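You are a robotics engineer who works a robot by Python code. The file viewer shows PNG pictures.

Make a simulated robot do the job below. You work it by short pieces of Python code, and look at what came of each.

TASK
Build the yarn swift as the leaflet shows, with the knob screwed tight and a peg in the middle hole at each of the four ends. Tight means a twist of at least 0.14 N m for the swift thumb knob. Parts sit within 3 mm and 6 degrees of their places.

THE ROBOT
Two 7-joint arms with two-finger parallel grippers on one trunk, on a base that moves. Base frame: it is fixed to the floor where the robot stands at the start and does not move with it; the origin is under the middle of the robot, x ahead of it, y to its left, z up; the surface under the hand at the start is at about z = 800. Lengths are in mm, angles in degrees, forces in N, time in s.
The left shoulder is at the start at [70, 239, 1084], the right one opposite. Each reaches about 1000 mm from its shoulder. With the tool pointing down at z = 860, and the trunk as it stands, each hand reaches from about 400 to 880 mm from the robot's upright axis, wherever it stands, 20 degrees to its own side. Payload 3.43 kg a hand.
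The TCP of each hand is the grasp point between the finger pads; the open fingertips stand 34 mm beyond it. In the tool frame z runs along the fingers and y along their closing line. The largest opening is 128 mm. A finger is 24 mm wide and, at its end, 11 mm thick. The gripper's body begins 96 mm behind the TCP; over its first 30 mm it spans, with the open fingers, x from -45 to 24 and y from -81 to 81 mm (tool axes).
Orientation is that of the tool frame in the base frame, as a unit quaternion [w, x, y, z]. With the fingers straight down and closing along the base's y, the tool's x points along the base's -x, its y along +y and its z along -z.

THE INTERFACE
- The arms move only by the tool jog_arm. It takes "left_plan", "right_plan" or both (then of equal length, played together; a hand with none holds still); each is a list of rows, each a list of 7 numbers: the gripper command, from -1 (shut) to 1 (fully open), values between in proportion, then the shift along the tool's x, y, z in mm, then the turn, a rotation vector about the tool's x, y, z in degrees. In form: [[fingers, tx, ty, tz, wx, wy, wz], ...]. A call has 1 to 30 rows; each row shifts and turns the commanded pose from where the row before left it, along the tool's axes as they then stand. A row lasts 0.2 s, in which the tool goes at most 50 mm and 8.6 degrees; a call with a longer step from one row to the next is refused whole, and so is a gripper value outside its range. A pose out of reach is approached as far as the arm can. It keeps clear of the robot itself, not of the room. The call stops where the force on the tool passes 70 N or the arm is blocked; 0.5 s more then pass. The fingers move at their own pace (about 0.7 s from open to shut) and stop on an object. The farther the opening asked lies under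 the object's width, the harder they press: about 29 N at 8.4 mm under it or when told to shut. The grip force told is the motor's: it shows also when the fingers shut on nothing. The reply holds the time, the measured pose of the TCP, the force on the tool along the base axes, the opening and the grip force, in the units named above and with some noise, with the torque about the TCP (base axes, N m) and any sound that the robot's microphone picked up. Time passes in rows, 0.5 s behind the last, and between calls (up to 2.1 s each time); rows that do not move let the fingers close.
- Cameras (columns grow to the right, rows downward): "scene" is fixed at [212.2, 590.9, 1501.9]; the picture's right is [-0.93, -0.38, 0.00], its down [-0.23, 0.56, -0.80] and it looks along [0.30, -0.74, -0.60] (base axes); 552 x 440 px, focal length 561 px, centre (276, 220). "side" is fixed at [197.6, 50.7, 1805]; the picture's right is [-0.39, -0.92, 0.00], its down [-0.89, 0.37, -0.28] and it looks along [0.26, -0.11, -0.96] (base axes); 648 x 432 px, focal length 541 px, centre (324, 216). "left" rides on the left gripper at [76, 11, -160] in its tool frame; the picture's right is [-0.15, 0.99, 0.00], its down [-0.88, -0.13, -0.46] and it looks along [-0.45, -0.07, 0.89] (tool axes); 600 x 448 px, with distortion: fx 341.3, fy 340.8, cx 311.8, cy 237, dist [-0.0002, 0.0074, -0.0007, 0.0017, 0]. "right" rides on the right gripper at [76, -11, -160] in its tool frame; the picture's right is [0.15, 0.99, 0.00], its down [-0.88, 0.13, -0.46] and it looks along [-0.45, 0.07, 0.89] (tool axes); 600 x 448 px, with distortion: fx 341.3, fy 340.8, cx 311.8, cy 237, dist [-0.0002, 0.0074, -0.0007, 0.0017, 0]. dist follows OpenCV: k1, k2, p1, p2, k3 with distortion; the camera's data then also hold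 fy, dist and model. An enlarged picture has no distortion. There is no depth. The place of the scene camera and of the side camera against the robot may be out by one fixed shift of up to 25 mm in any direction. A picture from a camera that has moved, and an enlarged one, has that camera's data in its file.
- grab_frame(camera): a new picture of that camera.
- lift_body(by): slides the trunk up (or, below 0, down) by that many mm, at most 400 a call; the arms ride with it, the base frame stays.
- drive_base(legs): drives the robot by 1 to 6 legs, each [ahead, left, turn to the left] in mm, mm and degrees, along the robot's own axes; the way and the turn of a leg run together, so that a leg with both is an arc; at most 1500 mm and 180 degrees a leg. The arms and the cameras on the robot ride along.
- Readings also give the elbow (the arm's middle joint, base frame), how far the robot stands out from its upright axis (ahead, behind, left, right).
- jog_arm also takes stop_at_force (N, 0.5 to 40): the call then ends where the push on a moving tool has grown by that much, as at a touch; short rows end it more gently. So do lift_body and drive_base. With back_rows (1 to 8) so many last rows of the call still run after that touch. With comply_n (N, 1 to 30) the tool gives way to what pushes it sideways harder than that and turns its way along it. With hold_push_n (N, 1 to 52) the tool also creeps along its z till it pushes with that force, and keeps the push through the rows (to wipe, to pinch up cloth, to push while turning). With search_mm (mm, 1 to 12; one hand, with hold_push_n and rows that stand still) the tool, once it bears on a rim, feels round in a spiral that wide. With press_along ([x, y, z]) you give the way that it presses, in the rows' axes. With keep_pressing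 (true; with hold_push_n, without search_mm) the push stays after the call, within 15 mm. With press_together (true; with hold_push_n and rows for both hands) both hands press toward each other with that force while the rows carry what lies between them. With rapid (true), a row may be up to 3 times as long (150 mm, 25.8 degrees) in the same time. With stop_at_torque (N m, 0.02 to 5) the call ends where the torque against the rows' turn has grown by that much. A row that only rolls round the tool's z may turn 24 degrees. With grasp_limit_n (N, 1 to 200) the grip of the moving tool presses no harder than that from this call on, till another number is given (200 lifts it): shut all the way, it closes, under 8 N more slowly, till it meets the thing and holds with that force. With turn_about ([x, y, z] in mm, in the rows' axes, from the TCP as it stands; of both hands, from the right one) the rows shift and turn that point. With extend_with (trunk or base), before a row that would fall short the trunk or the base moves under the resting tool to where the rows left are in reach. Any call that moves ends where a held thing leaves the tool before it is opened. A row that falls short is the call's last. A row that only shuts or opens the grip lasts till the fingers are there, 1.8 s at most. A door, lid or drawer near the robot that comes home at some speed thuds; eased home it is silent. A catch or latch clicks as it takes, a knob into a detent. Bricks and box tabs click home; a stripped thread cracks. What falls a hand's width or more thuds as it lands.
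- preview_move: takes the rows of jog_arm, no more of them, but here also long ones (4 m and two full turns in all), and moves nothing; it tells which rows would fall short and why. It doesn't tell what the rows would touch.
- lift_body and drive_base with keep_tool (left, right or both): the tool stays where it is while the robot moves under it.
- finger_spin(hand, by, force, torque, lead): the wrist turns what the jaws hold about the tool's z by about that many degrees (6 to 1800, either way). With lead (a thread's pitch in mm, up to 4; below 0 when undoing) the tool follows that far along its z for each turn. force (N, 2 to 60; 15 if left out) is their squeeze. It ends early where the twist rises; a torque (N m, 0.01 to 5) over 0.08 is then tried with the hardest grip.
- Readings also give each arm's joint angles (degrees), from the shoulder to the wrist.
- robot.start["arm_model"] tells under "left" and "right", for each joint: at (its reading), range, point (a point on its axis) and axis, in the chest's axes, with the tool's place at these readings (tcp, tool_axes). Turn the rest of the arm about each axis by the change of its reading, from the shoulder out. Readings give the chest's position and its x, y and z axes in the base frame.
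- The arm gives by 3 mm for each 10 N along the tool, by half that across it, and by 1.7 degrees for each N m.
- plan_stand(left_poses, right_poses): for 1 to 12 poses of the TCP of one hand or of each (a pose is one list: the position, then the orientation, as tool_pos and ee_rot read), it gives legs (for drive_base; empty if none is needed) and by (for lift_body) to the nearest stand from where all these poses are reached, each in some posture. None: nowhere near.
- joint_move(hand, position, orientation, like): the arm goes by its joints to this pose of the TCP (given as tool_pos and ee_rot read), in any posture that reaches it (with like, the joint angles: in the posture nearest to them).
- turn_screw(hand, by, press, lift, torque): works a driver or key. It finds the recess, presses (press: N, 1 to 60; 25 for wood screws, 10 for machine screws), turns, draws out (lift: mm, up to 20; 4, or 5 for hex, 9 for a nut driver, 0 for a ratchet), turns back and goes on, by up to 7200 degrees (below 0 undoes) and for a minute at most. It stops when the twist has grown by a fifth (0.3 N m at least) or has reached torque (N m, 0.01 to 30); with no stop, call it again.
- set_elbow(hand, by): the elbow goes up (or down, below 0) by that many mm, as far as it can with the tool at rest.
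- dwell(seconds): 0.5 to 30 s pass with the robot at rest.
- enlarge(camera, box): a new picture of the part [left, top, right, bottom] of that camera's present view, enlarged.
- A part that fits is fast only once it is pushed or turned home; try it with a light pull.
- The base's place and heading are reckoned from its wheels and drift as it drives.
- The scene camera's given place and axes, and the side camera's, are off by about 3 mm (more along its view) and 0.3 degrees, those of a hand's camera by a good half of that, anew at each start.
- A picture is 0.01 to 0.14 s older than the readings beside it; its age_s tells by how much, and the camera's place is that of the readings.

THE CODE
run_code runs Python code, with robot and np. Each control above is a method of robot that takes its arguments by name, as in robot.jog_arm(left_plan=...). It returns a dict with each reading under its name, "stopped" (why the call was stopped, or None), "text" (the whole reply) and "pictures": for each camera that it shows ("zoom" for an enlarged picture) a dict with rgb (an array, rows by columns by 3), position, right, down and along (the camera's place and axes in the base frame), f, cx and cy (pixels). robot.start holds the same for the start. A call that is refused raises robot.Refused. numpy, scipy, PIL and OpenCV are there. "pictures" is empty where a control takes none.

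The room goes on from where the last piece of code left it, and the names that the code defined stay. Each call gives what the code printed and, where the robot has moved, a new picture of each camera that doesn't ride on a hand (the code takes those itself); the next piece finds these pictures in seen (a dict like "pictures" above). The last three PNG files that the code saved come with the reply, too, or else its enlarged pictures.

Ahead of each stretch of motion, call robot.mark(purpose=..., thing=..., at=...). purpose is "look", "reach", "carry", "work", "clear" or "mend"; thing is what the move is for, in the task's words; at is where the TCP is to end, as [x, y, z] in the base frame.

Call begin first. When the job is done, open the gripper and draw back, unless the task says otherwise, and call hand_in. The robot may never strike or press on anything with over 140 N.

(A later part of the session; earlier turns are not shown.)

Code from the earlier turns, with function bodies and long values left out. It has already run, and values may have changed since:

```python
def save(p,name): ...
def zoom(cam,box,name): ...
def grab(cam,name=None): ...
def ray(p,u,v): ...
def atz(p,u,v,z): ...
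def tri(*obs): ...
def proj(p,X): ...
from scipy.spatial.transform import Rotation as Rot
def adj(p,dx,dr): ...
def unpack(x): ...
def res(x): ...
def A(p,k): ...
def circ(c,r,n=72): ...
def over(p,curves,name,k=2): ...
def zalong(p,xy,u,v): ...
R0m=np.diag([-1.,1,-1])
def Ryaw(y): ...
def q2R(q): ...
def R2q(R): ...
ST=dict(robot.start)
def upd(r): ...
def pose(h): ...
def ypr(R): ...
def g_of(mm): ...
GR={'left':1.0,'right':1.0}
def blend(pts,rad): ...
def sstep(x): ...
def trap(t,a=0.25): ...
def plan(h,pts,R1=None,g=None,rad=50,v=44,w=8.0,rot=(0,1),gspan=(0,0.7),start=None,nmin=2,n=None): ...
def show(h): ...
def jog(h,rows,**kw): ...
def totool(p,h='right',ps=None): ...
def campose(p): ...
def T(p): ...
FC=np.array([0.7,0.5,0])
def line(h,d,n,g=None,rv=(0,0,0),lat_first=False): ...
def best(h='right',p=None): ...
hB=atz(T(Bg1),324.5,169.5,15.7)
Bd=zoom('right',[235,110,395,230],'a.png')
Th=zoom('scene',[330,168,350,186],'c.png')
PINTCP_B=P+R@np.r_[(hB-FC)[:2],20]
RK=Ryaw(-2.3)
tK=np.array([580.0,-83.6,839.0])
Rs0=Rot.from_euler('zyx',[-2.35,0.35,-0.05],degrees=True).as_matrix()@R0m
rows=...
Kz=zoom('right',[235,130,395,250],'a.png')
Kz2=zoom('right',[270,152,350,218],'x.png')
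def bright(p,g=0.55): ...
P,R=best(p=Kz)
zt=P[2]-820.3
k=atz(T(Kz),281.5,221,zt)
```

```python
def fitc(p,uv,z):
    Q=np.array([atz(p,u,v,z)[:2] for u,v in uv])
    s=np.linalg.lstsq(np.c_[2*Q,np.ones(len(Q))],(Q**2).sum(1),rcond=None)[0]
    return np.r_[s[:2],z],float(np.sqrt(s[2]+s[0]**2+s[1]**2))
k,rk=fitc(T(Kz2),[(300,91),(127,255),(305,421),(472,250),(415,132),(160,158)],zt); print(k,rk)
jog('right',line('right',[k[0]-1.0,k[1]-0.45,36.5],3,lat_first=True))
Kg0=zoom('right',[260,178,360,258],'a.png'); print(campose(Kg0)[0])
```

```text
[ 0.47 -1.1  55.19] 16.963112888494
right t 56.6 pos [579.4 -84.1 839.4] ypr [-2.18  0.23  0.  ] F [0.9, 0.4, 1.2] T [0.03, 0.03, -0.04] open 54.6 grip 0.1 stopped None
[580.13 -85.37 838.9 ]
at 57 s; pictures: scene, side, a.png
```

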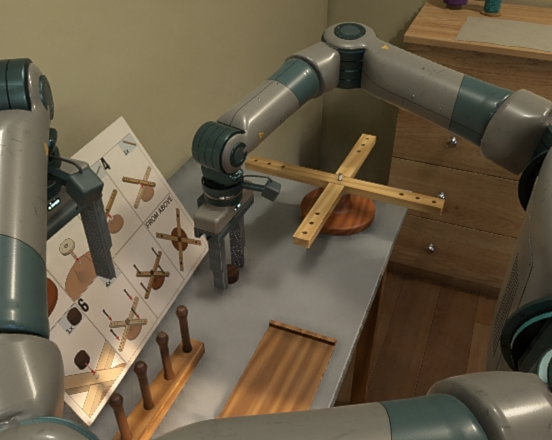

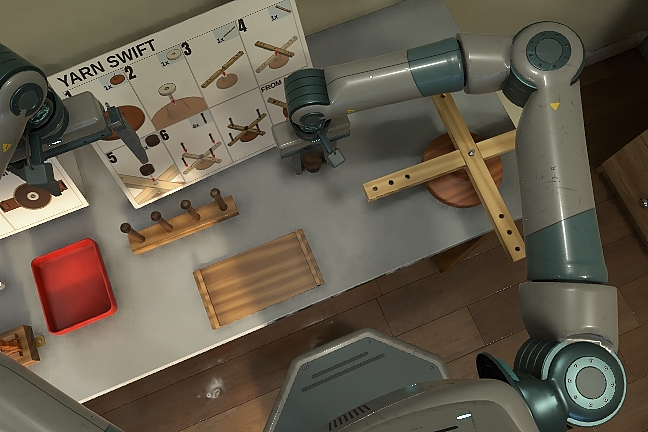

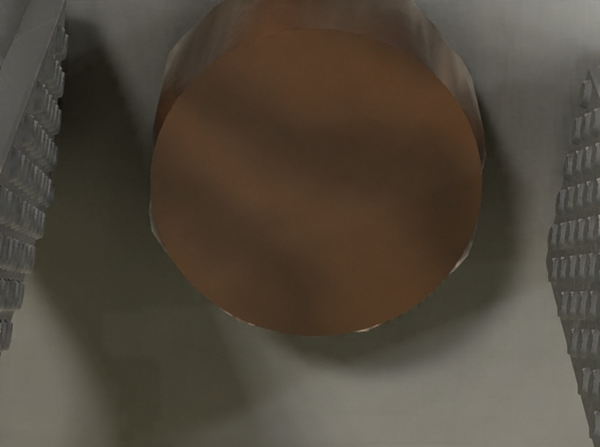

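```python
k,rk=fitc(T(Kg0),[(316,29),(150,185),(320,335),(484,180)],18.8); print(k,rk)
jog('right',[[-1,0,0,0,0,0,0]],grasp_limit_n=20)
Kg1=zoom('right',[260,170,360,250],'x.png')
P,R=best(p=Kg1); print(P,ypr(R))
tg=np.array([455.3,-351.7,948.0])
robot.mark(purpose='carry',thing='thumb knob',at=[tg[0],tg[1],938])
rows,Q=plan('right',[P+[0,0,125],tg+[0,0,32],tg],rad=[70,26],start=(P,Ryaw(-2.3)),v=42)
if 32<ST['right_opening']<37:
    jog('right',rows)
Kh=zoom('right',[250,135,385,255],'a.png')
Cx=zoom('scene',[310,145,370,195],'b.png')
Sx=zoom('side',[435,120,525,180],'c.png')
Kf=zoom('right',[0,60,600,300],'x.png')
import os; os.remove('x.png')
print(campose(Kh)[0],ypr(campose(Kh)[1]))
```

```text
[ 1.08  0.77 18.8 ] 16.920111248569622
right t 58.0 pos [580.1 -83.8 839.4] ypr [-2.29  0.35 -0.22] F [0.1, 0.0, -0.9] T [0.0, 0.02, 0.0] open 35.2 grip 17.1 stopped None
[580.92 -83.71 839.05] [-2.28  0.36 -0.15]
right t 62.2 pos [ 456.9 -351.3  948.9] ypr [-2.29  0.35 -0.11] F [0.1, -0.1, -0.1] T [-0.01, 0.0, 0.0] open 35.2 grip 17.1 stopped None
[ 456.91 -351.99  948.78] [-2.32  0.45 -0.18]
at 62 s; pictures: scene, side, a.png, b.png, c.png
```

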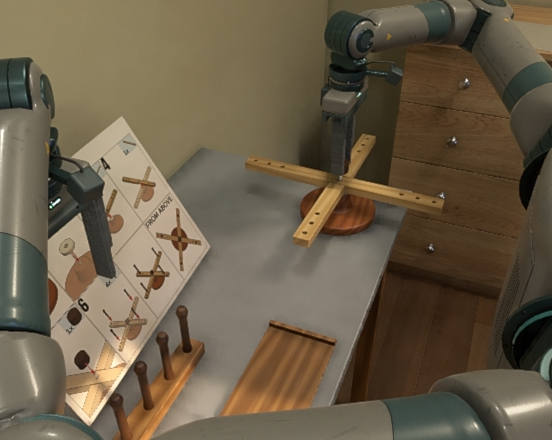

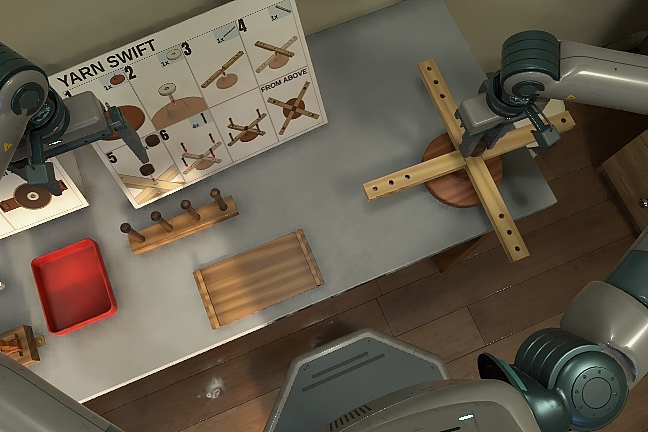

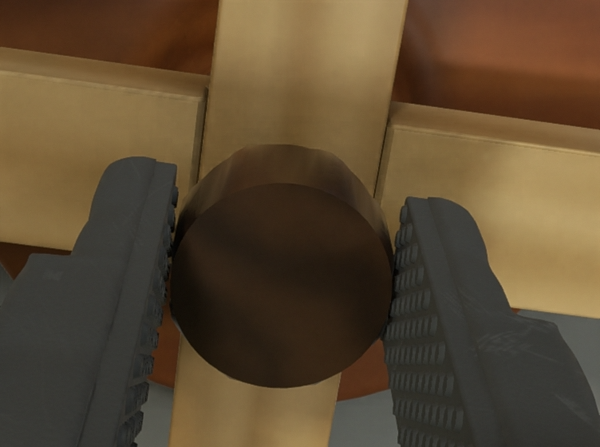

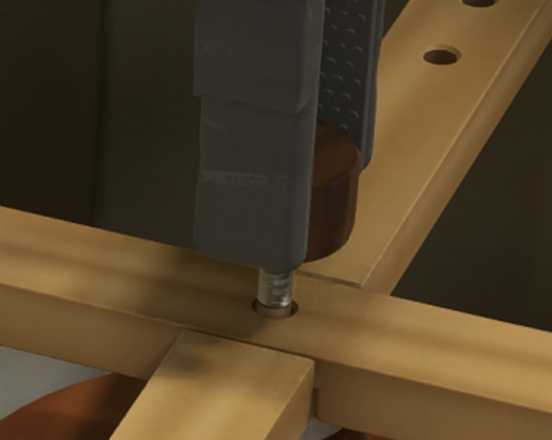

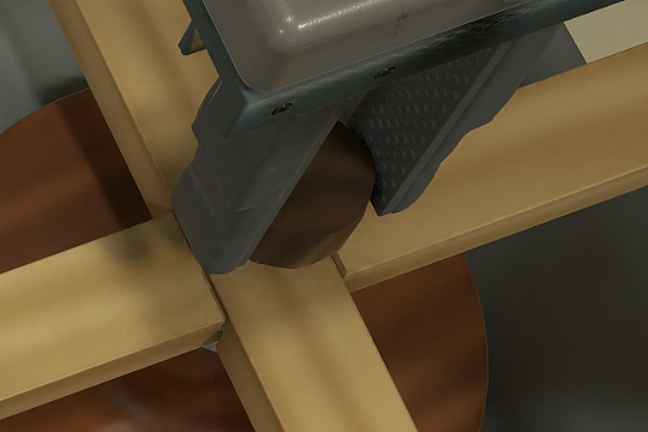

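```python
TK=T(Kh); zt=948.8-886.9
k,rk=fitc(TK,[(282,183),(171,283),(283,387),(392,285)],18.8); print(k,rk)
print('B edges',[atz(TK,u,v,zt+0.5) for u,v in[(218,0),(169,445),(406,0),(329,445)]])
print('A top corners',atz(TK,200,97,zt),atz(TK,391,125,zt),'far edge',atz(TK,0,241,zt+0.5),atz(TK,599,319,zt+0.5),'near bottom',atz(TK,0,46,zt+15.5),atz(TK,599,128,zt+15.5))
Ka=zoom('right',[20,60,140,130],'a.png');Kb=zoom('right',[490,125,600,200],'b.png')
```

```text
[ 0.4   0.52 18.8 ] 16.886550074129666
B edges [array([ 33.38, -15.27,  62.4 ]), array([-55.25, -14.18,  62.4 ]), array([38.06, 16.5 , 62.4 ]), array([-50.52,  17.87,  62.4 ])]
A top corners [ 16.45 -16.33  61.9 ] [16.42 17.95 61.9 ] far edge [-16.08 -50.08  62.4 ] [-15.3   64.68  62.4 ] near bottom [ 16.36 -54.5   77.4 ] [17.48 59.37 77.4 ]
at 62 s; pictures: a.png, b.png
```

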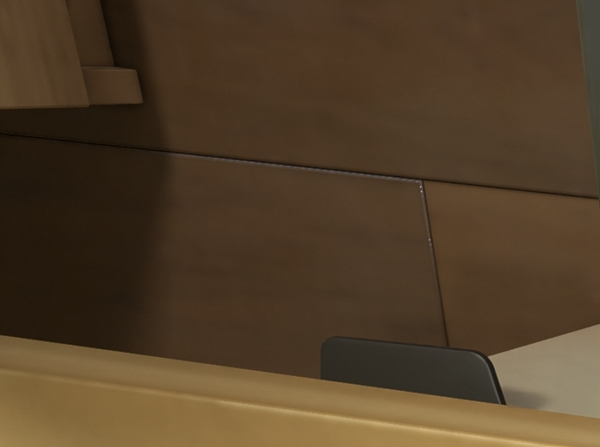

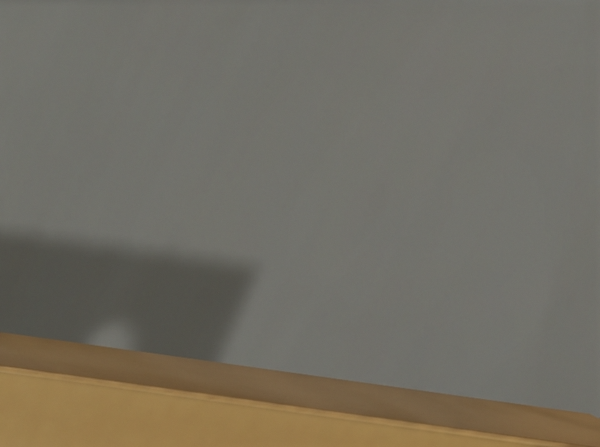

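```python
rows=[[-1,0.3,0.3,2,-0.13,-0.35,0],[-1,0,0,3,0,0,0]]+[[-1,0,0,2,0,0,0]]*8
r=jog('right',rows,stop_at_force=4,turn_about=[0,0,39]); print(r['text'])
Kh=zoom('right',[250,135,385,255],'a.png')
Cx=zoom('scene',[310,145,370,195],'b.png')
print(campose(Kh)[0],ypr(campose(Kh)[1]))
```

```text
right t 64.7 pos [ 454.7 -351.7  934.5] ypr [-2.29 -0.12  0.11] F [1.7, -0.7, 0.4] T [-0.01, -0.01, 0.04] open 35.2 grip 18.1 stopped stopped in row 10 (right hand): the force on the tool changed by as much as was asked; the commanded pose now lies on the row's line, as far along as the tool got
t: 64.7
left_tool_pos: [611.4, 253.9, 1059.7]
left_ee_rot: [-0.001, 0.0, 1.0, 0.0]
left_force: [-0.6, -0.2, 0.2]
left_ft_torque: [0.01, -0.01, 0.05]
left_opening: 128.2
left_grasp_force: 0.1
left_joint angles: [99.1, 39.7, -70.0, 92.8, -81.0, 115.2, -123.6]
left_elbow: [414.0, 491.1, 1150.8]
right_tool_pos: [454.7, -351.7, 934.5]
right_ee_rot: [0.001, 0.02, 1.0, 0.001]
right_force: [1.7, -0.7, 0.4]
right_ft_torque: [-0.01, -0.01, 0.04]
right_opening: 35.2
right_grasp_force: 18.1
right_joint angles: [108.5, 67.9, -96.7, 127.4, -78.4, 93.9, -118.1]
right_elbow: [253.6, -624.6, 1140.3]
right joints allow a turn about the tool's z of: [290.0, -50.0]
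trunk travel left (down, up): [-565.0, 375.0]
robot x, y, heading: [2.0, -1.2, -0.1]
stands out: [668.0, 299.0, 573.0, 698.0]
chest position: [3.8, -1.4, 1086.0]
chest axes: [[1.0, 0.0001, -0.0038], [-0.0001, 1.0, 0.0006], [0.0038, -0.0006, 1.0]]
stopped in row 10 (right hand): the force on the tool changed by as much as was asked; the commanded pose now lies on the row's line, as far along as the tool got
[ 453.57 -353.21  932.46] [-2.34  0.04  0.11]
at 65 s; pictures: scene, side, a.png, b.png
```

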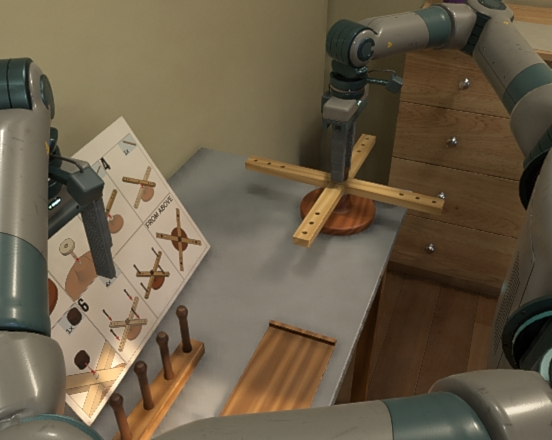

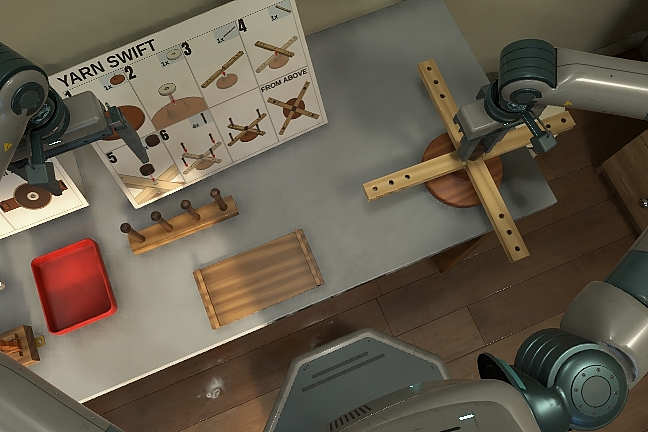

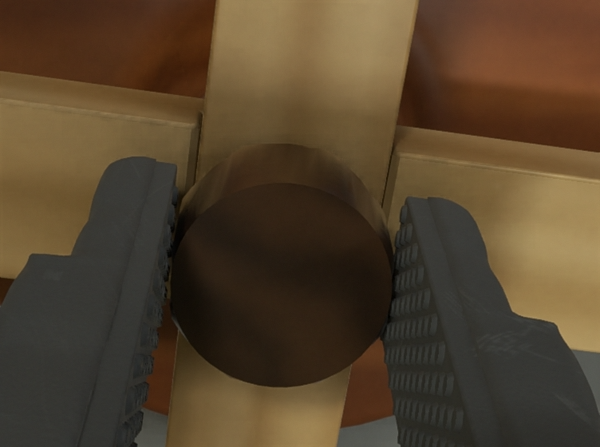

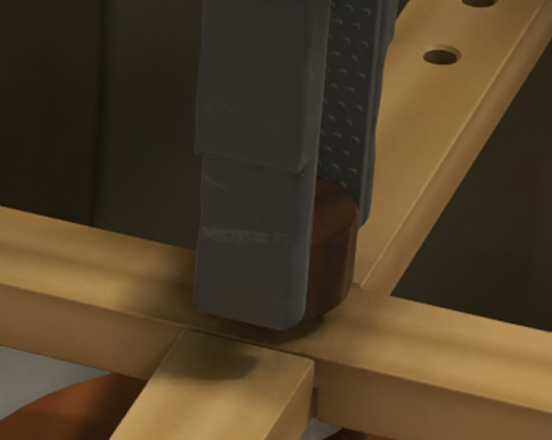

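```python
robot.mark(purpose='work',thing='thumb knob',at=[455,-352,926])
K0s=zoom('scene',[310,145,370,195],'c.png')
rows=[[-1,0,0,0,0,0,a] for a in [8,16]+[23]*10+[14,6]]
r=jog('right',rows,hold_push_n=4,stop_at_torque=0.15); print(r['text'])
Kh=zoom('right',[250,135,385,255],'a.png')
Cx=zoom('scene',[310,145,370,195],'b.png')
print(campose(Kh)[0],ypr(campose(Kh)[1]))
```

```text
right t 68.9 pos [ 456.  -352.8  933.5] ypr [83.84 -0.41  0.06] F [1.2, -2.3, 1.8] T [-0.09, 0.06, 0.06] open 35.2 grip 17.7 stopped None
t: 68.9
left_tool_pos: [611.2, 253.6, 1059.9]
left_ee_rot: [-0.001, 0.0, 1.0, 0.001]
left_force: [-0.2, 0.4, 0.2]
left_ft_torque: [0.0, 0.01, -0.02]
left_opening: 128.2
left_grasp_force: 0.1
left_joint angles: [99.1, 39.7, -70.0, 92.9, -81.0, 115.2, -123.6]
left_elbow: [414.0, 491.1, 1150.8]
right_tool_pos: [456.0, -352.8, 933.5]
right_ee_rot: [0.003, -0.668, 0.744, -0.002]
right_force: [1.2, -2.3, 1.8]
right_ft_torque: [-0.09, 0.06, 0.06]
right_opening: 35.2
right_grasp_force: 17.7
right_joint angles: [106.0, 68.1, -93.9, 127.5, -79.2, 94.7, 155.8]
right_elbow: [252.5, -626.7, 1133.8]
right joints allow a turn about the tool's z of: [10.0, -330.0]
trunk travel left (down, up): [-565.0, 375.0]
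robot x, y, heading: [2.0, -1.2, -0.1]
stands out: [668.0, 299.0, 572.0, 698.0]
chest position: [3.7, -1.7, 1086.1]
chest axes: [[1.0, -0.0001, -0.0038], [0.0001, 1.0, 0.0008], [0.0038, -0.0008, 1.0]]
[ 455.73 -353.1   932.62] [83.91 -0.47 -0.12]
at 69 s; pictures: scene, side, c.png, a.png, b.png
```

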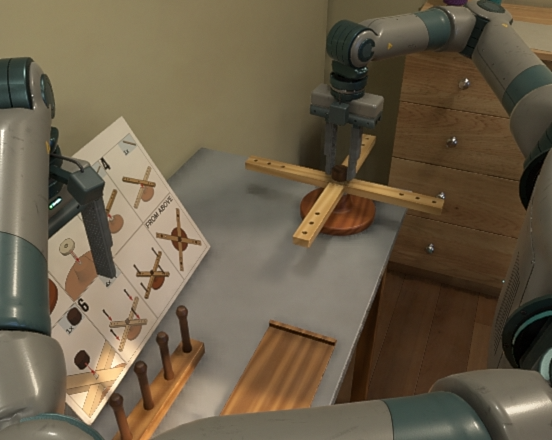

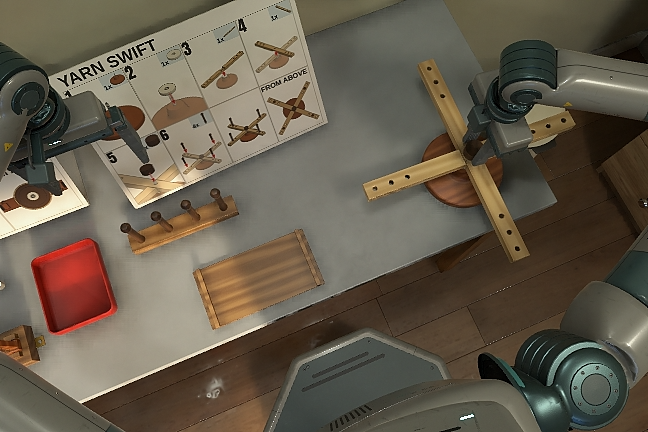

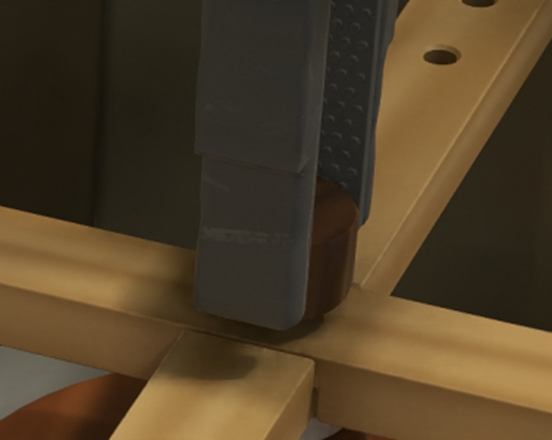

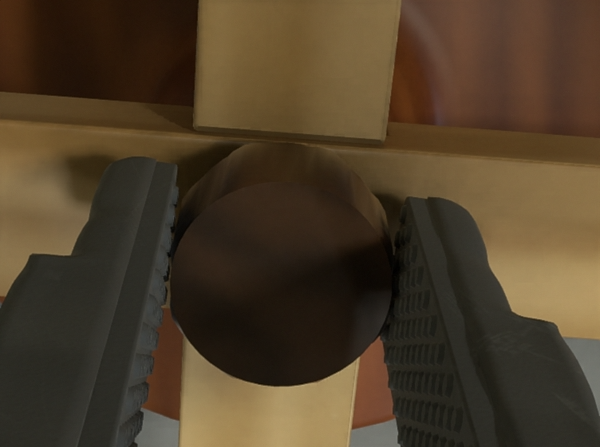

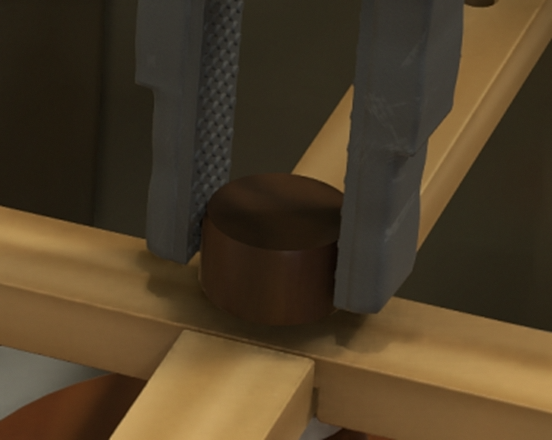

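```python
print('knob top',zalong(A(Cx,'C'),(455.1,-351.4),275,211))
r=upd(robot.finger_spin(hand='right',by=1080,force=15,torque=0.22,lead=1.25)); print(r['text'])
Kh=zoom('right',[250,135,385,255],'a.png')
Cx=zoom('scene',[310,145,370,195],'b.png')
print(campose(Kh)[0],ypr(campose(Kh)[1]))
```

```text
knob top [ 456.06 -351.15  913.27]
t: 121.1
left_tool_pos: [611.1, 254.0, 1059.9]
left_ee_rot: [-0.001, 0.0, 1.0, 0.0]
left_force: [0.3, 1.2, -0.2]
left_mean force: [-0.44, 0.08, -0.15]
left_ft_torque: [-0.03, 0.01, -0.01]
left_opening: 128.2
left_grasp_force: 0.0
left_joint angles: [99.2, 39.7, -70.0, 92.8, -80.9, 115.2, -123.6]
left_elbow: [414.0, 491.1, 1150.8]
right_tool_pos: [455.7, -350.5, 930.1]
right_ee_rot: [0.001, 0.738, 0.675, 0.002]
right_force: [-0.6, 0.3, 1.3]
right_mean force: [1.01, -0.25, -0.16]
right_ft_torque: [0.0, 0.03, -0.01]
right_opening: 54.2
right_grasp_force: 0.1
right_joint angles: [67.6, 61.8, -45.9, 127.6, -83.9, 115.2, -21.9]
right_elbow: [285.1, -605.4, 1020.5]
trunk travel left (down, up): [-565.0, 375.0]
robot x, y, heading: [2.0, -1.2, -0.1]
stands out: [668.0, 299.0, 573.0, 690.0]
chest position: [3.6, -1.3, 1084.3]
chest axes: [[1.0, 0.0, -0.0037], [0.0, 1.0, 0.0005], [0.0037, -0.0005, 1.0]]
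fingers rolled: 1080.0
strokes: 8
[ 455.93 -350.93  928.65] [-95.16  -0.22   0.12]
at 121 s; pictures: scene, side, a.png, b.png
```

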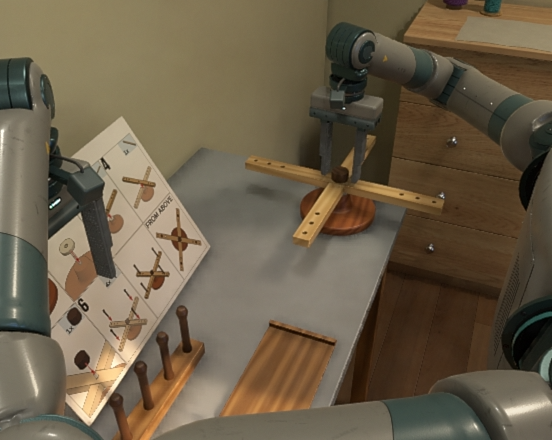

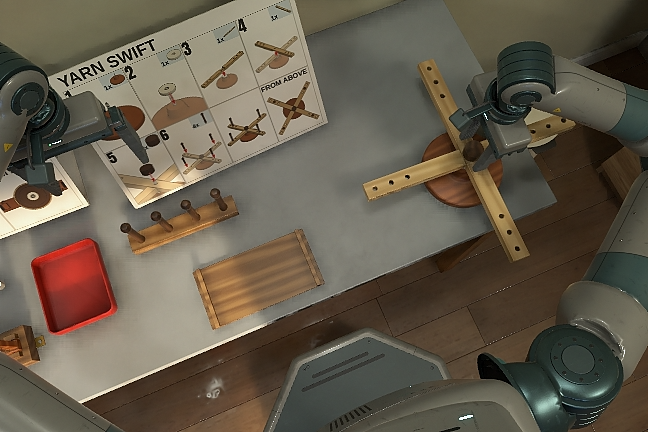

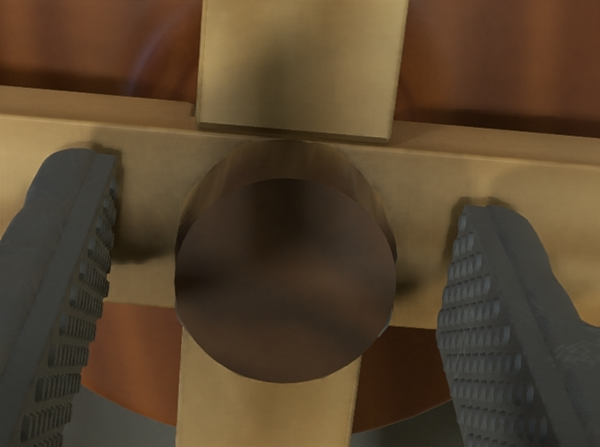

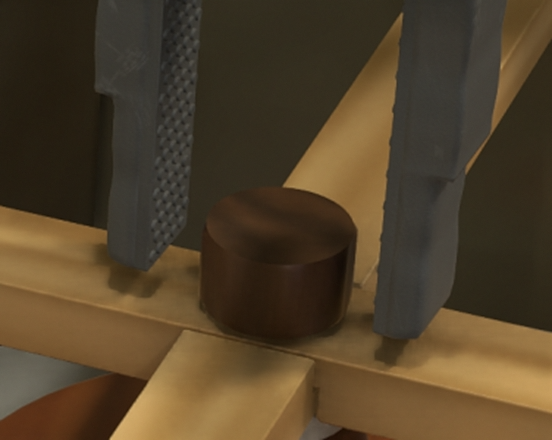

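```python
print('knob top',zalong(A(Cx,'C'),(455.1,-351.4),279,225.5))
Bpre=zoom('scene',[290,160,390,245],'c.png')
r=upd(robot.finger_spin(hand='right',by=1260,force=15,torque=0.22,lead=1.25)); print(r['text'])
Kh=zoom('right',[250,135,385,255],'a.png')
Bpost=zoom('scene',[290,160,390,245],'b.png')
print(campose(Kh)[0],ypr(campose(Kh)[1]))
```

```text
knob top [ 454.93 -351.44  909.46]
t: 131.2
left_tool_pos: [611.3, 253.9, 1059.9]
left_ee_rot: [-0.001, 0.0, 1.0, 0.0]
left_force: [-0.1, 0.2, -0.2]
left_mean force: [0.08, -0.03, -0.02]
left_ft_torque: [-0.02, 0.02, 0.02]
left_opening: 128.2
left_grasp_force: 0.0
left_joint angles: [99.2, 39.7, -70.0, 92.8, -80.9, 115.2, -123.6]
left_elbow: [414.8, 487.4, 1151.1]
right_tool_pos: [455.9, -351.7, 928.8]
right_ee_rot: [-0.002, 1.0, -0.028, -0.004]
right_force: [0.0, 0.8, -0.3]
right_mean force: [0.26, 0.51, -0.39]
right_ft_torque: [0.0, 0.02, -0.02]
right_opening: 53.7
right_grasp_force: 0.0
right_joint angles: [68.8, 62.4, -47.7, 127.1, -83.3, 114.3, 65.8]
right_elbow: [281.6, -610.4, 1024.5]
trunk travel left (down, up): [-564.0, 376.0]
robot x, y, heading: [2.0, -1.2, -0.1]
stands out: [668.0, 299.0, 573.0, 692.0]
chest position: [3.7, -1.4, 1084.3]
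chest axes: [[1.0, -0.0001, -0.0038], [0.0001, 1.0, 0.0005], [0.0038, -0.0005, 1.0]]
fingers rolled: 80.0
strokes: 3
stopped: the twist at the wrist rose to the torque asked for
[ 455.44 -352.05  929.19] [176.75   0.31   0.22]
at 131 s; pictures: scene, side, c.png, a.png, b.png
```

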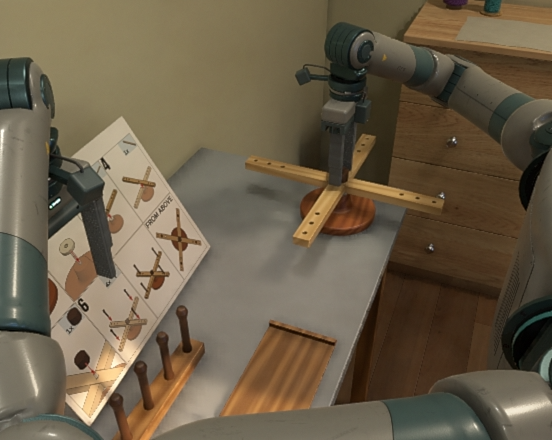

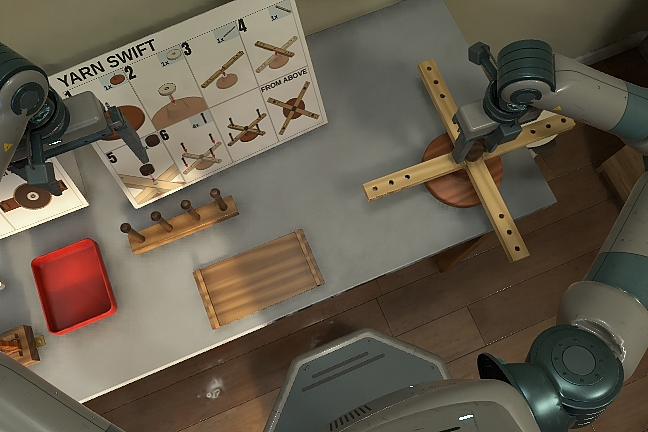

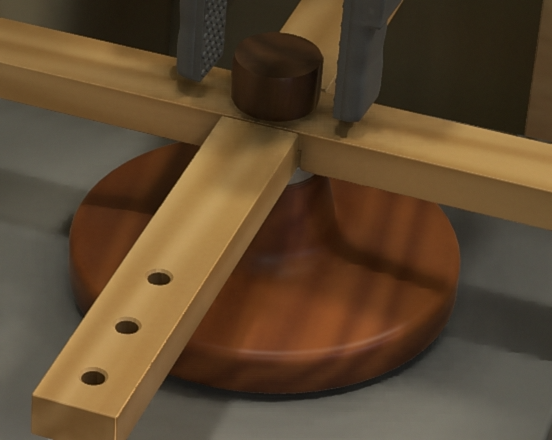

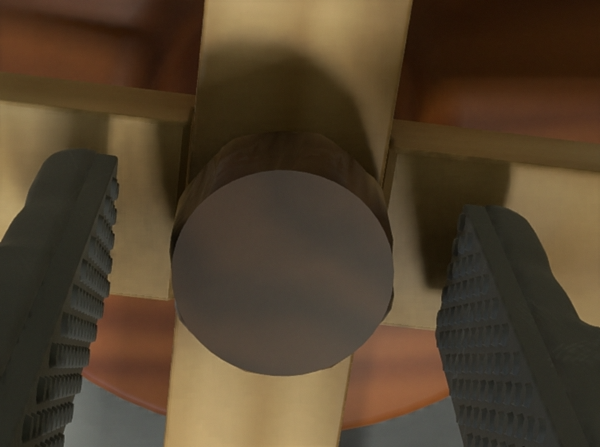

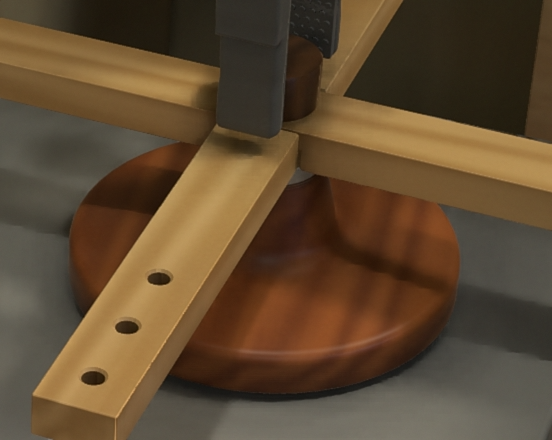

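```python
Cq=zoom('scene',[150,300,220,365],'x.png'); os.remove('x.png')
CQ=A(Cq,'C'); p1=np.array([556.5,109.5])
over(bright(CQ,0.7),[circ([*p1,915],5.5,20),circ([*p1,905],10,24),circ([*p1,892],7.5,20),circ([*p1,823],9,24)],'a.png')
Se=zoom('side',[350,45,600,270],'b.png')
Ce=zoom('scene',[235,115,455,265],'c.png')
print('shoulder',zalong(A(Th,'C'),(455.1,-351.4),273,252),'top',zalong(A(Th,'C'),(455.1,-351.4),279,166),'slat',zalong(A(Th,'C'),(455.1,-351.4),271,264))
```

```text
shoulder [ 454.72 -351.5   889.39] top [ 454.79 -351.48  902.32] slat [ 454.85 -351.46  887.56]
at 131 s; pictures: a.png, b.png, c.png
```

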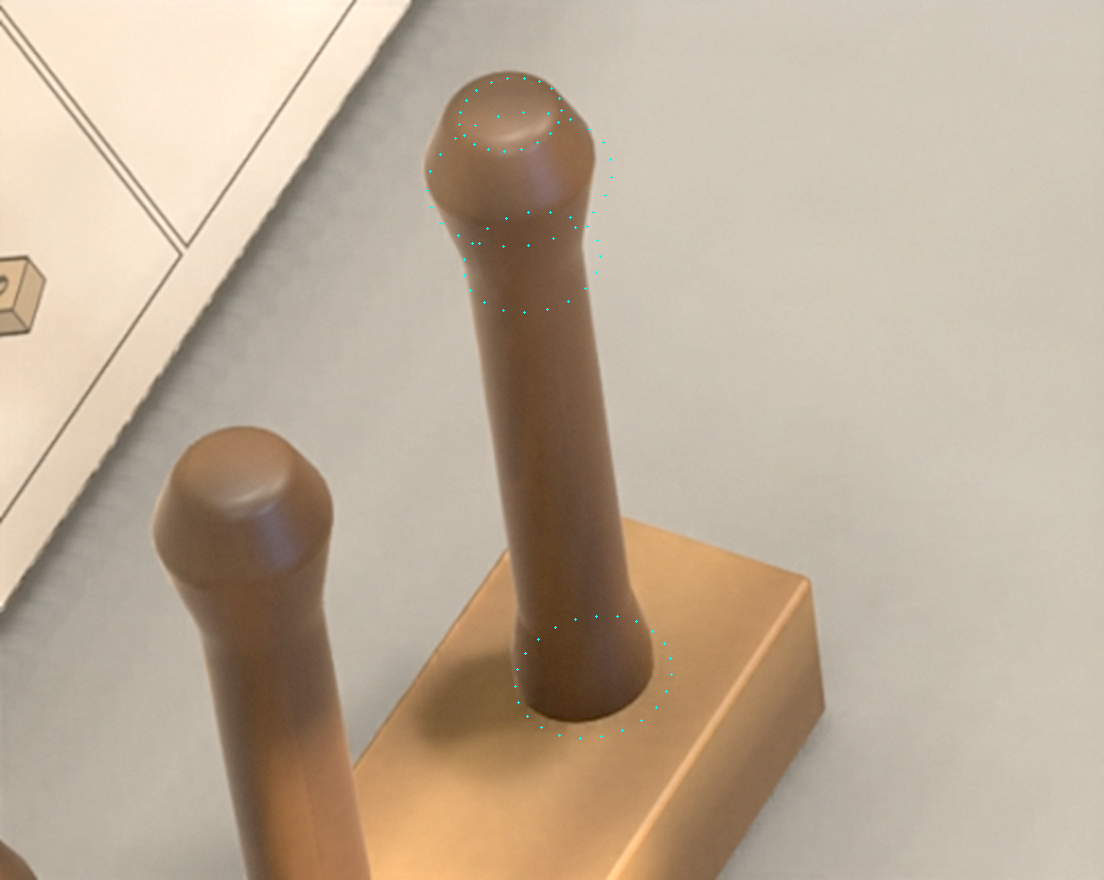

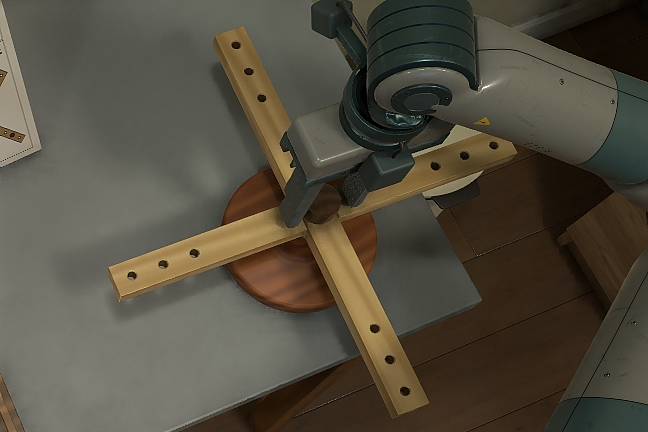

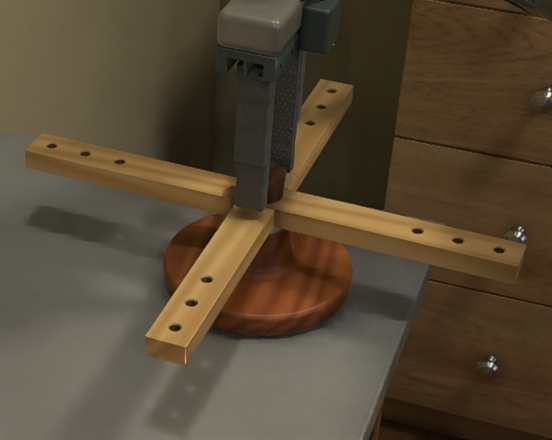

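```python
SE=A(Se,'S');CE=A(Ce,'C')
H={'far':tri((SE,464.5,155.5),(CE,321,106.5)),'robot':tri((SE,390,359.5),(CE,458,240.5)),'wall':tri((SE,249,71.5),(CE,85.5,153.5)),'near':tri((SE,163.5,264.5),(CE,191.5,303))}
print(H)
P,R=best(p=Kh); print(P,ypr(R))
RP=Ryaw(-90)
tP=np.array([557.8,110.3,922.0])
GR['right']=g_of(54)
rows,Q=plan('right',[P+[0,0,68],tP+[0,-40,80],tP+[0,0,45]],RP,g=g_of(40),rad=[35,35],start=(P,R),rot=(0.17,0.97),gspan=(0.35,0.7),w=8.4)
Pl,Rl=pose('left')
rowsL,QL=plan('left',[[575,500,1100]],start=(Pl,Ryaw(0)),n=12)
rowsL=rowsL+[[1,0,0,0,0,0,0]]*(len(rows)-12)
print(len(rows),Q[:6]); print(robot.preview_move(right_plan=rows,left_plan=rowsL)['text'])
```

```text
{'far': (array([ 449.59, -512.28,  886.59]), [0.23, 0.23]), 'robot': (array([ 294.77, -346.61,  886.1 ]), [0.0, 0.0]), 'wall': (array([ 614.59, -357.81,  886.97]), [0.28, 0.28]), 'near': (array([ 460.42, -192.07,  886.81]), [0.02, 0.02])}
[ 455.67 -351.87  928.99] [176.77   0.38   0.23]
18 [[ 455.67 -351.87  928.99]
 [ 455.67 -351.87  933.41]
 [ 455.67 -351.87  946.64]
 [ 455.81 -351.31  968.67]
 [ 460.27 -332.88  991.33]
 [ 469.16 -296.12  997.66]]
every row is in reach
at 131 s; pictures: scene, side
```

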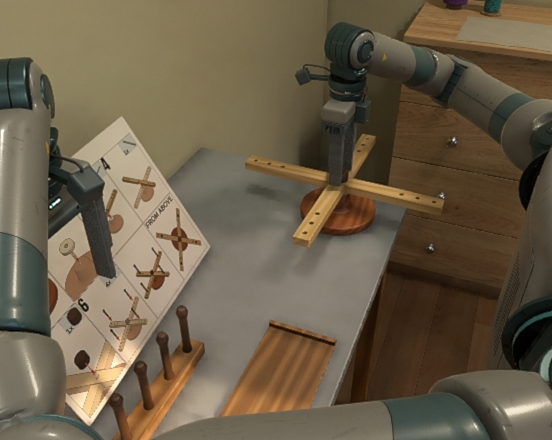

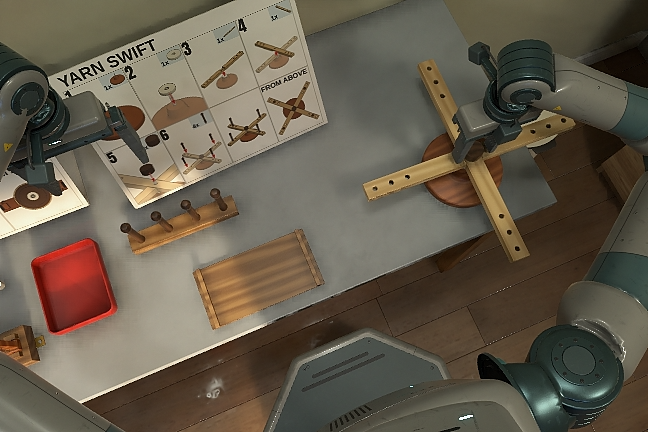

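```python
robot.mark(purpose='reach',thing='peg',at=tP.tolist())
r=upd(robot.jog_arm(right_plan=rows,left_plan=rowsL)); GR['right']=rows[-1][0]; print(r['text'])
Pz=zoom('right',[250,120,385,240],'a.png'); print(campose(Pz)[0],ypr(campose(Pz)[1]))
Cx=zoom('scene',[320,155,360,195],'b.png')
Sx=zoom('side',[435,120,525,180],'c.png')
```

```text
t: 136.0
left_tool_pos: [573.8, 501.5, 1101.7]
left_ee_rot: [-0.001, 0.0, 1.0, 0.0]
left_force: [-0.2, 0.5, -0.5]
left_ft_torque: [0.0, -0.03, 0.0]
left_opening: 128.2
left_grasp_force: 0.1
left_joint angles: [123.3, 60.4, -99.3, 83.1, -75.9, 111.4, -156.0]
left_elbow: [273.4, 595.7, 1213.0]
right_tool_pos: [556.4, 110.0, 968.2]
right_ee_rot: [0.001, 0.706, 0.708, 0.001]
right_force: [0.3, -0.4, 0.1]
right_ft_torque: [0.0, 0.01, 0.01]
right_opening: 41.5
right_grasp_force: 0.1
right_joint angles: [98.7, 1.8, -82.4, 86.4, -82.2, 98.3, -4.6]
right_elbow: [495.1, -221.4, 1151.8]
left joints allow a turn about the tool's z of: [10.0, -330.0]
right joints allow a turn about the tool's z of: [180.0, -160.0]
trunk travel left (down, up): [-564.0, 376.0]
robot x, y, heading: [2.0, -1.2, -0.1]
stands out: [628.0, 299.0, 671.0, 303.0]
chest position: [4.1, 2.3, 1083.5]
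chest axes: [[1.0, 0.0, -0.0041], [0.0, 1.0, -0.002], [0.0041, 0.002, 1.0]]
[556.53 110.38 965.88] [-89.75  -0.25  -0.02]
at 136 s; pictures: scene, side, a.png, b.png, c.png
```

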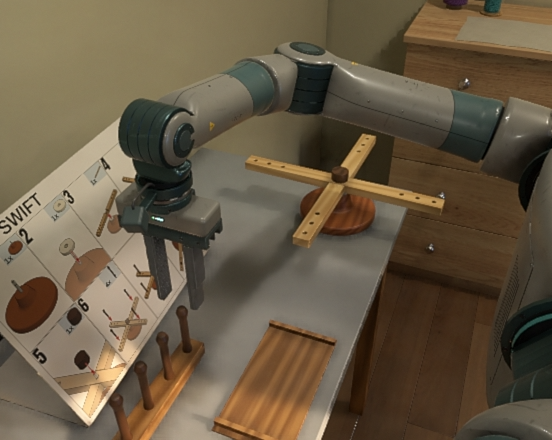

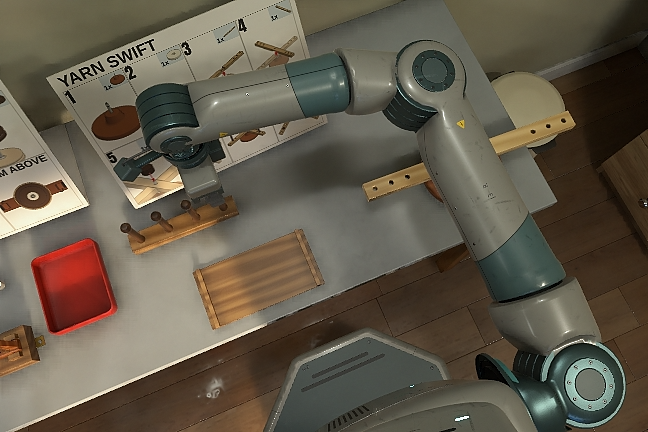

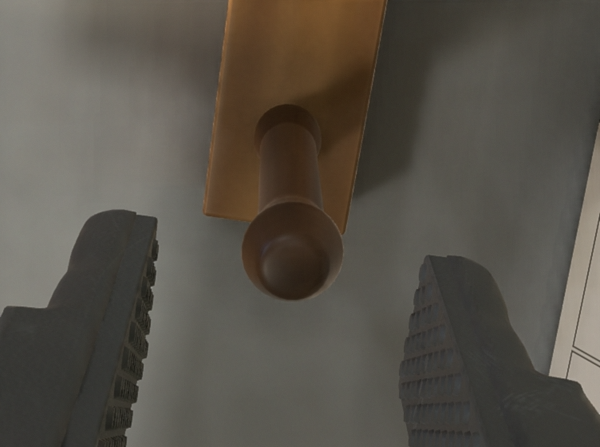

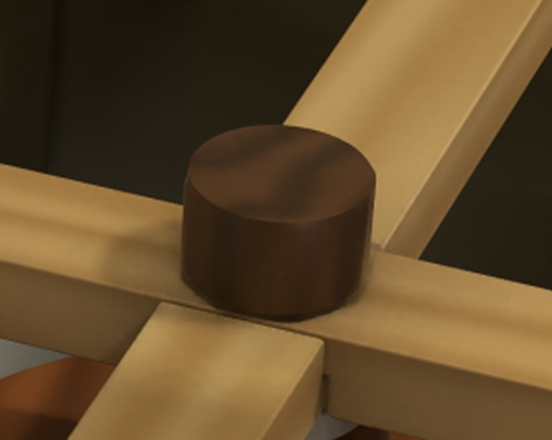

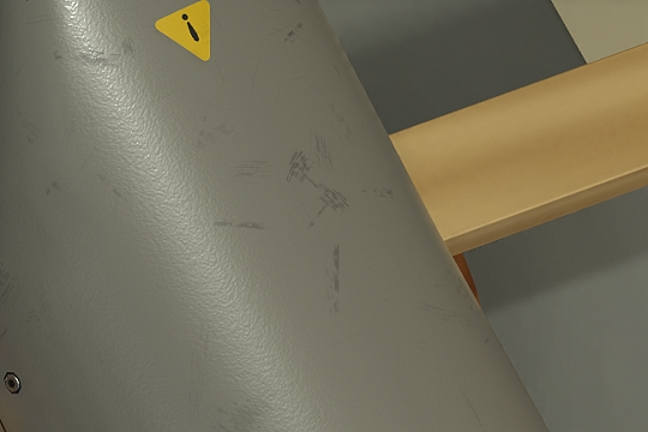

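```python
print('knob top',zalong(A(Cx,'C'),(455.1,-351.4),282,173))
P,R=best(p=Pz); print(P,ypr(R))
hd,rh=fitc(T(Pz),[(292,202),(242,251),(293,300),(343,251)],P[2]-907.5); ft,rf=fitc(T(Pz),[(288,104),(254,137),(321,139)],P[2]-824); print(hd,rh,ft,rf)
jog('right',line('right',[hd[0]-0.8,hd[1]-0.45,P[2]-922],3,lat_first=True))
Pg0=zoom('right',[250,120,385,255],'a.png')
```

```text
knob top [ 454.52 -351.55  909.25]
[556.46 110.19 967.04] [-89.79  -0.21  -0.01]
[ 1.55  2.43 59.54] 9.216676012625385 [  1.36   2.04 143.04] 8.034423321059228
right t 137.0 pos [558.1 112.1 922.7] ypr [-89.68  -0.16   0.  ] F [0.0, -1.2, 0.5] T [-0.01, 0.0, 0.01] open 41.5 grip 0.1 stopped None
at 137 s; pictures: scene, side, a.png
```

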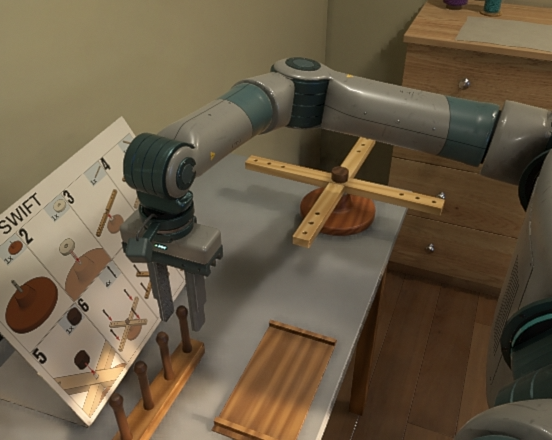

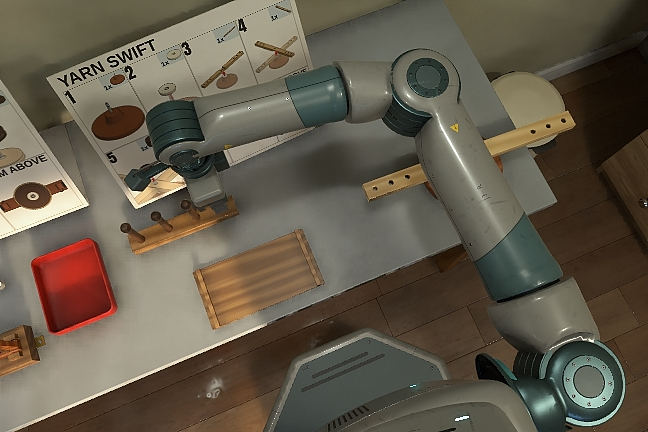

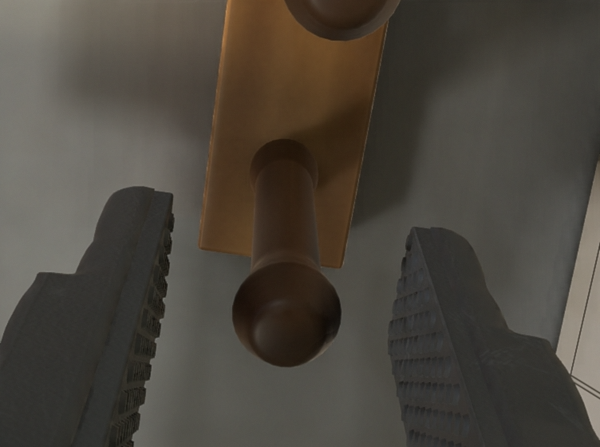

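```python
print(fitc(T(Pg0),[(287,262),(232,314),(287,367),(341,314)],14.5),ST['right_elbow'])
jog('right',[[-1,0,0,0,0,0,0]],grasp_limit_n=200)
Pg1=zoom('right',[250,120,385,255],'a.png')
robot.mark(purpose='carry',thing='peg',at=[450,-511,985])
jog('right',line('right',[0,0,-34],4))
Pg2=zoom('right',[250,120,385,255],'b.png')
Cq=zoom('scene',[150,285,225,360],'c.png')
```

```text
(array([ 0.64,  0.98, 14.5 ]), 9.410105639548194) [499.5, -224.3, 1126.4]
right t 138.0 pos [557.4 112.6 922.8] ypr [-89.68  -0.16   0.  ] F [0.2, -0.6, 0.1] T [0.04, 0.0, 0.01] open 16.2 grip 29.0 stopped None
right t 139.2 pos [559.2 111.4 956.1] ypr [-89.68  -0.08  -0.08] F [0.4, 0.2, 0.8] T [-0.01, 0.01, 0.02] open 16.2 grip 29.1 stopped None
at 139 s; pictures: scene, side, a.png, b.png, c.png
```

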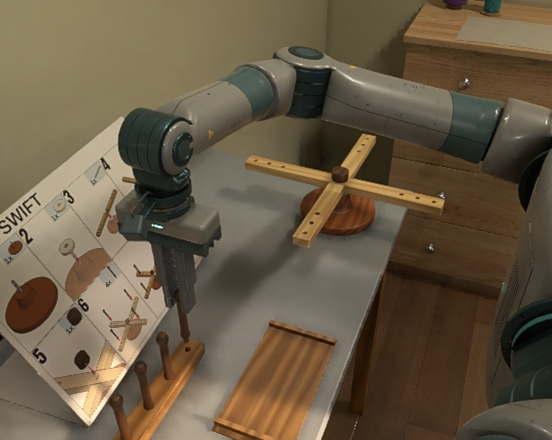

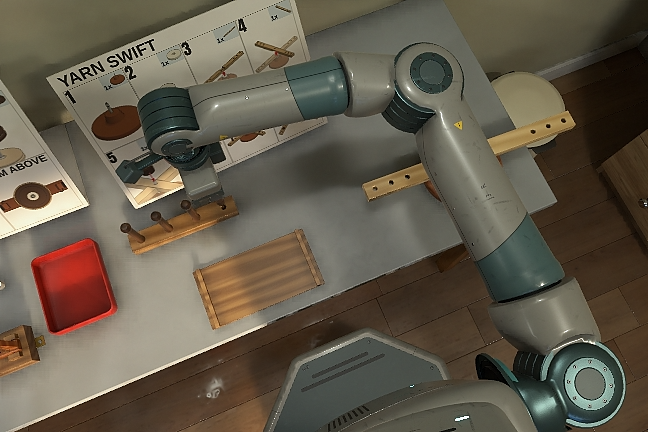

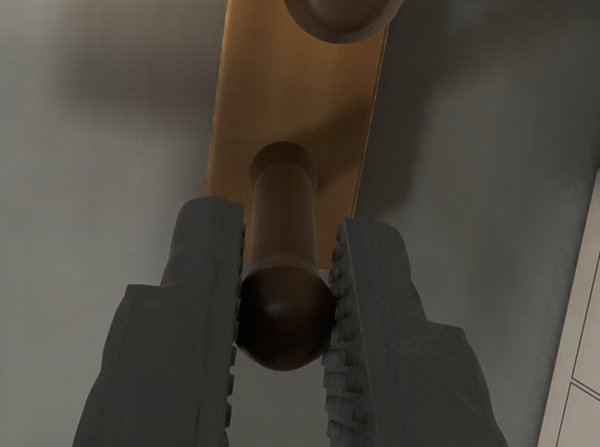

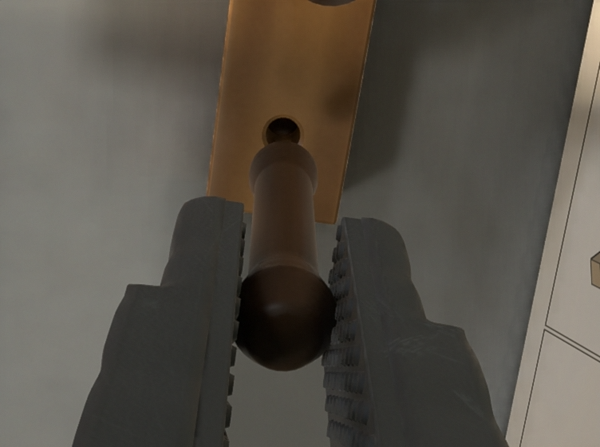

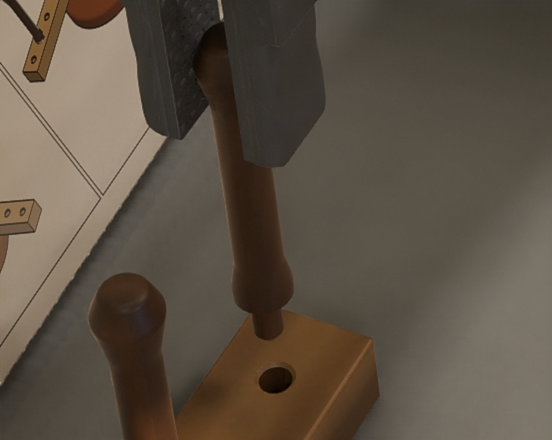

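```python
P,R=best(p=Pg2); print(P,ypr(R))
ref=atz(T(Pg2),283,133.5,99+34); print('rack hole in tool',ref)
print('tenon tip',zalong(A(Cq,'C'),(557.4,109.8),269,330),'hole',zalong(A(Cq,'C'),(557.4,109.8),275.5,377))
tg=np.array([450.1,-511.3,1020.0])
rows,Q=plan('right',[P+[0,-25,85],tg+[0,0,40],tg],RP,rad=[70,36],start=(P,R))
print(robot.preview_move(right_plan=rows)['text'])
jog('right',rows); print(ST['right_elbow'],ST['right_joint angles'])
Ph=zoom('right',[250,120,385,255],'a.png'); print(campose(Ph)[0],ypr(campose(Ph)[1]))
Cq=zoom('scene',[335,95,395,160],'b.png')
Sq=zoom('side',[515,90,590,145],'c.png')
```

```text
[558.79 111.31 955.49] [-89.67  -0.05  -0.07]
rack hole in tool [  0.74   0.52 133.  ]
tenon tip [557.18 109.64 842.92] hole [557.28 109.71 824.29]
every row is in reach
right t 144.6 pos [ 447.9 -511.1 1019.6] ypr [-90.32   0.    -0.  ] F [-0.8, 0.0, 1.1] T [0.0, 0.01, -0.02] open 16.2 grip 29.0 stopped None
[168.9, -657.8, 1122.7] [109.3, 79.9, -83.5, 110.7, -77.2, 112.4, -56.3]
[ 446.76 -511.86 1020.16] [-90.2    0.06   0.1 ]
at 145 s; pictures: scene, side, a.png, b.png, c.png
```

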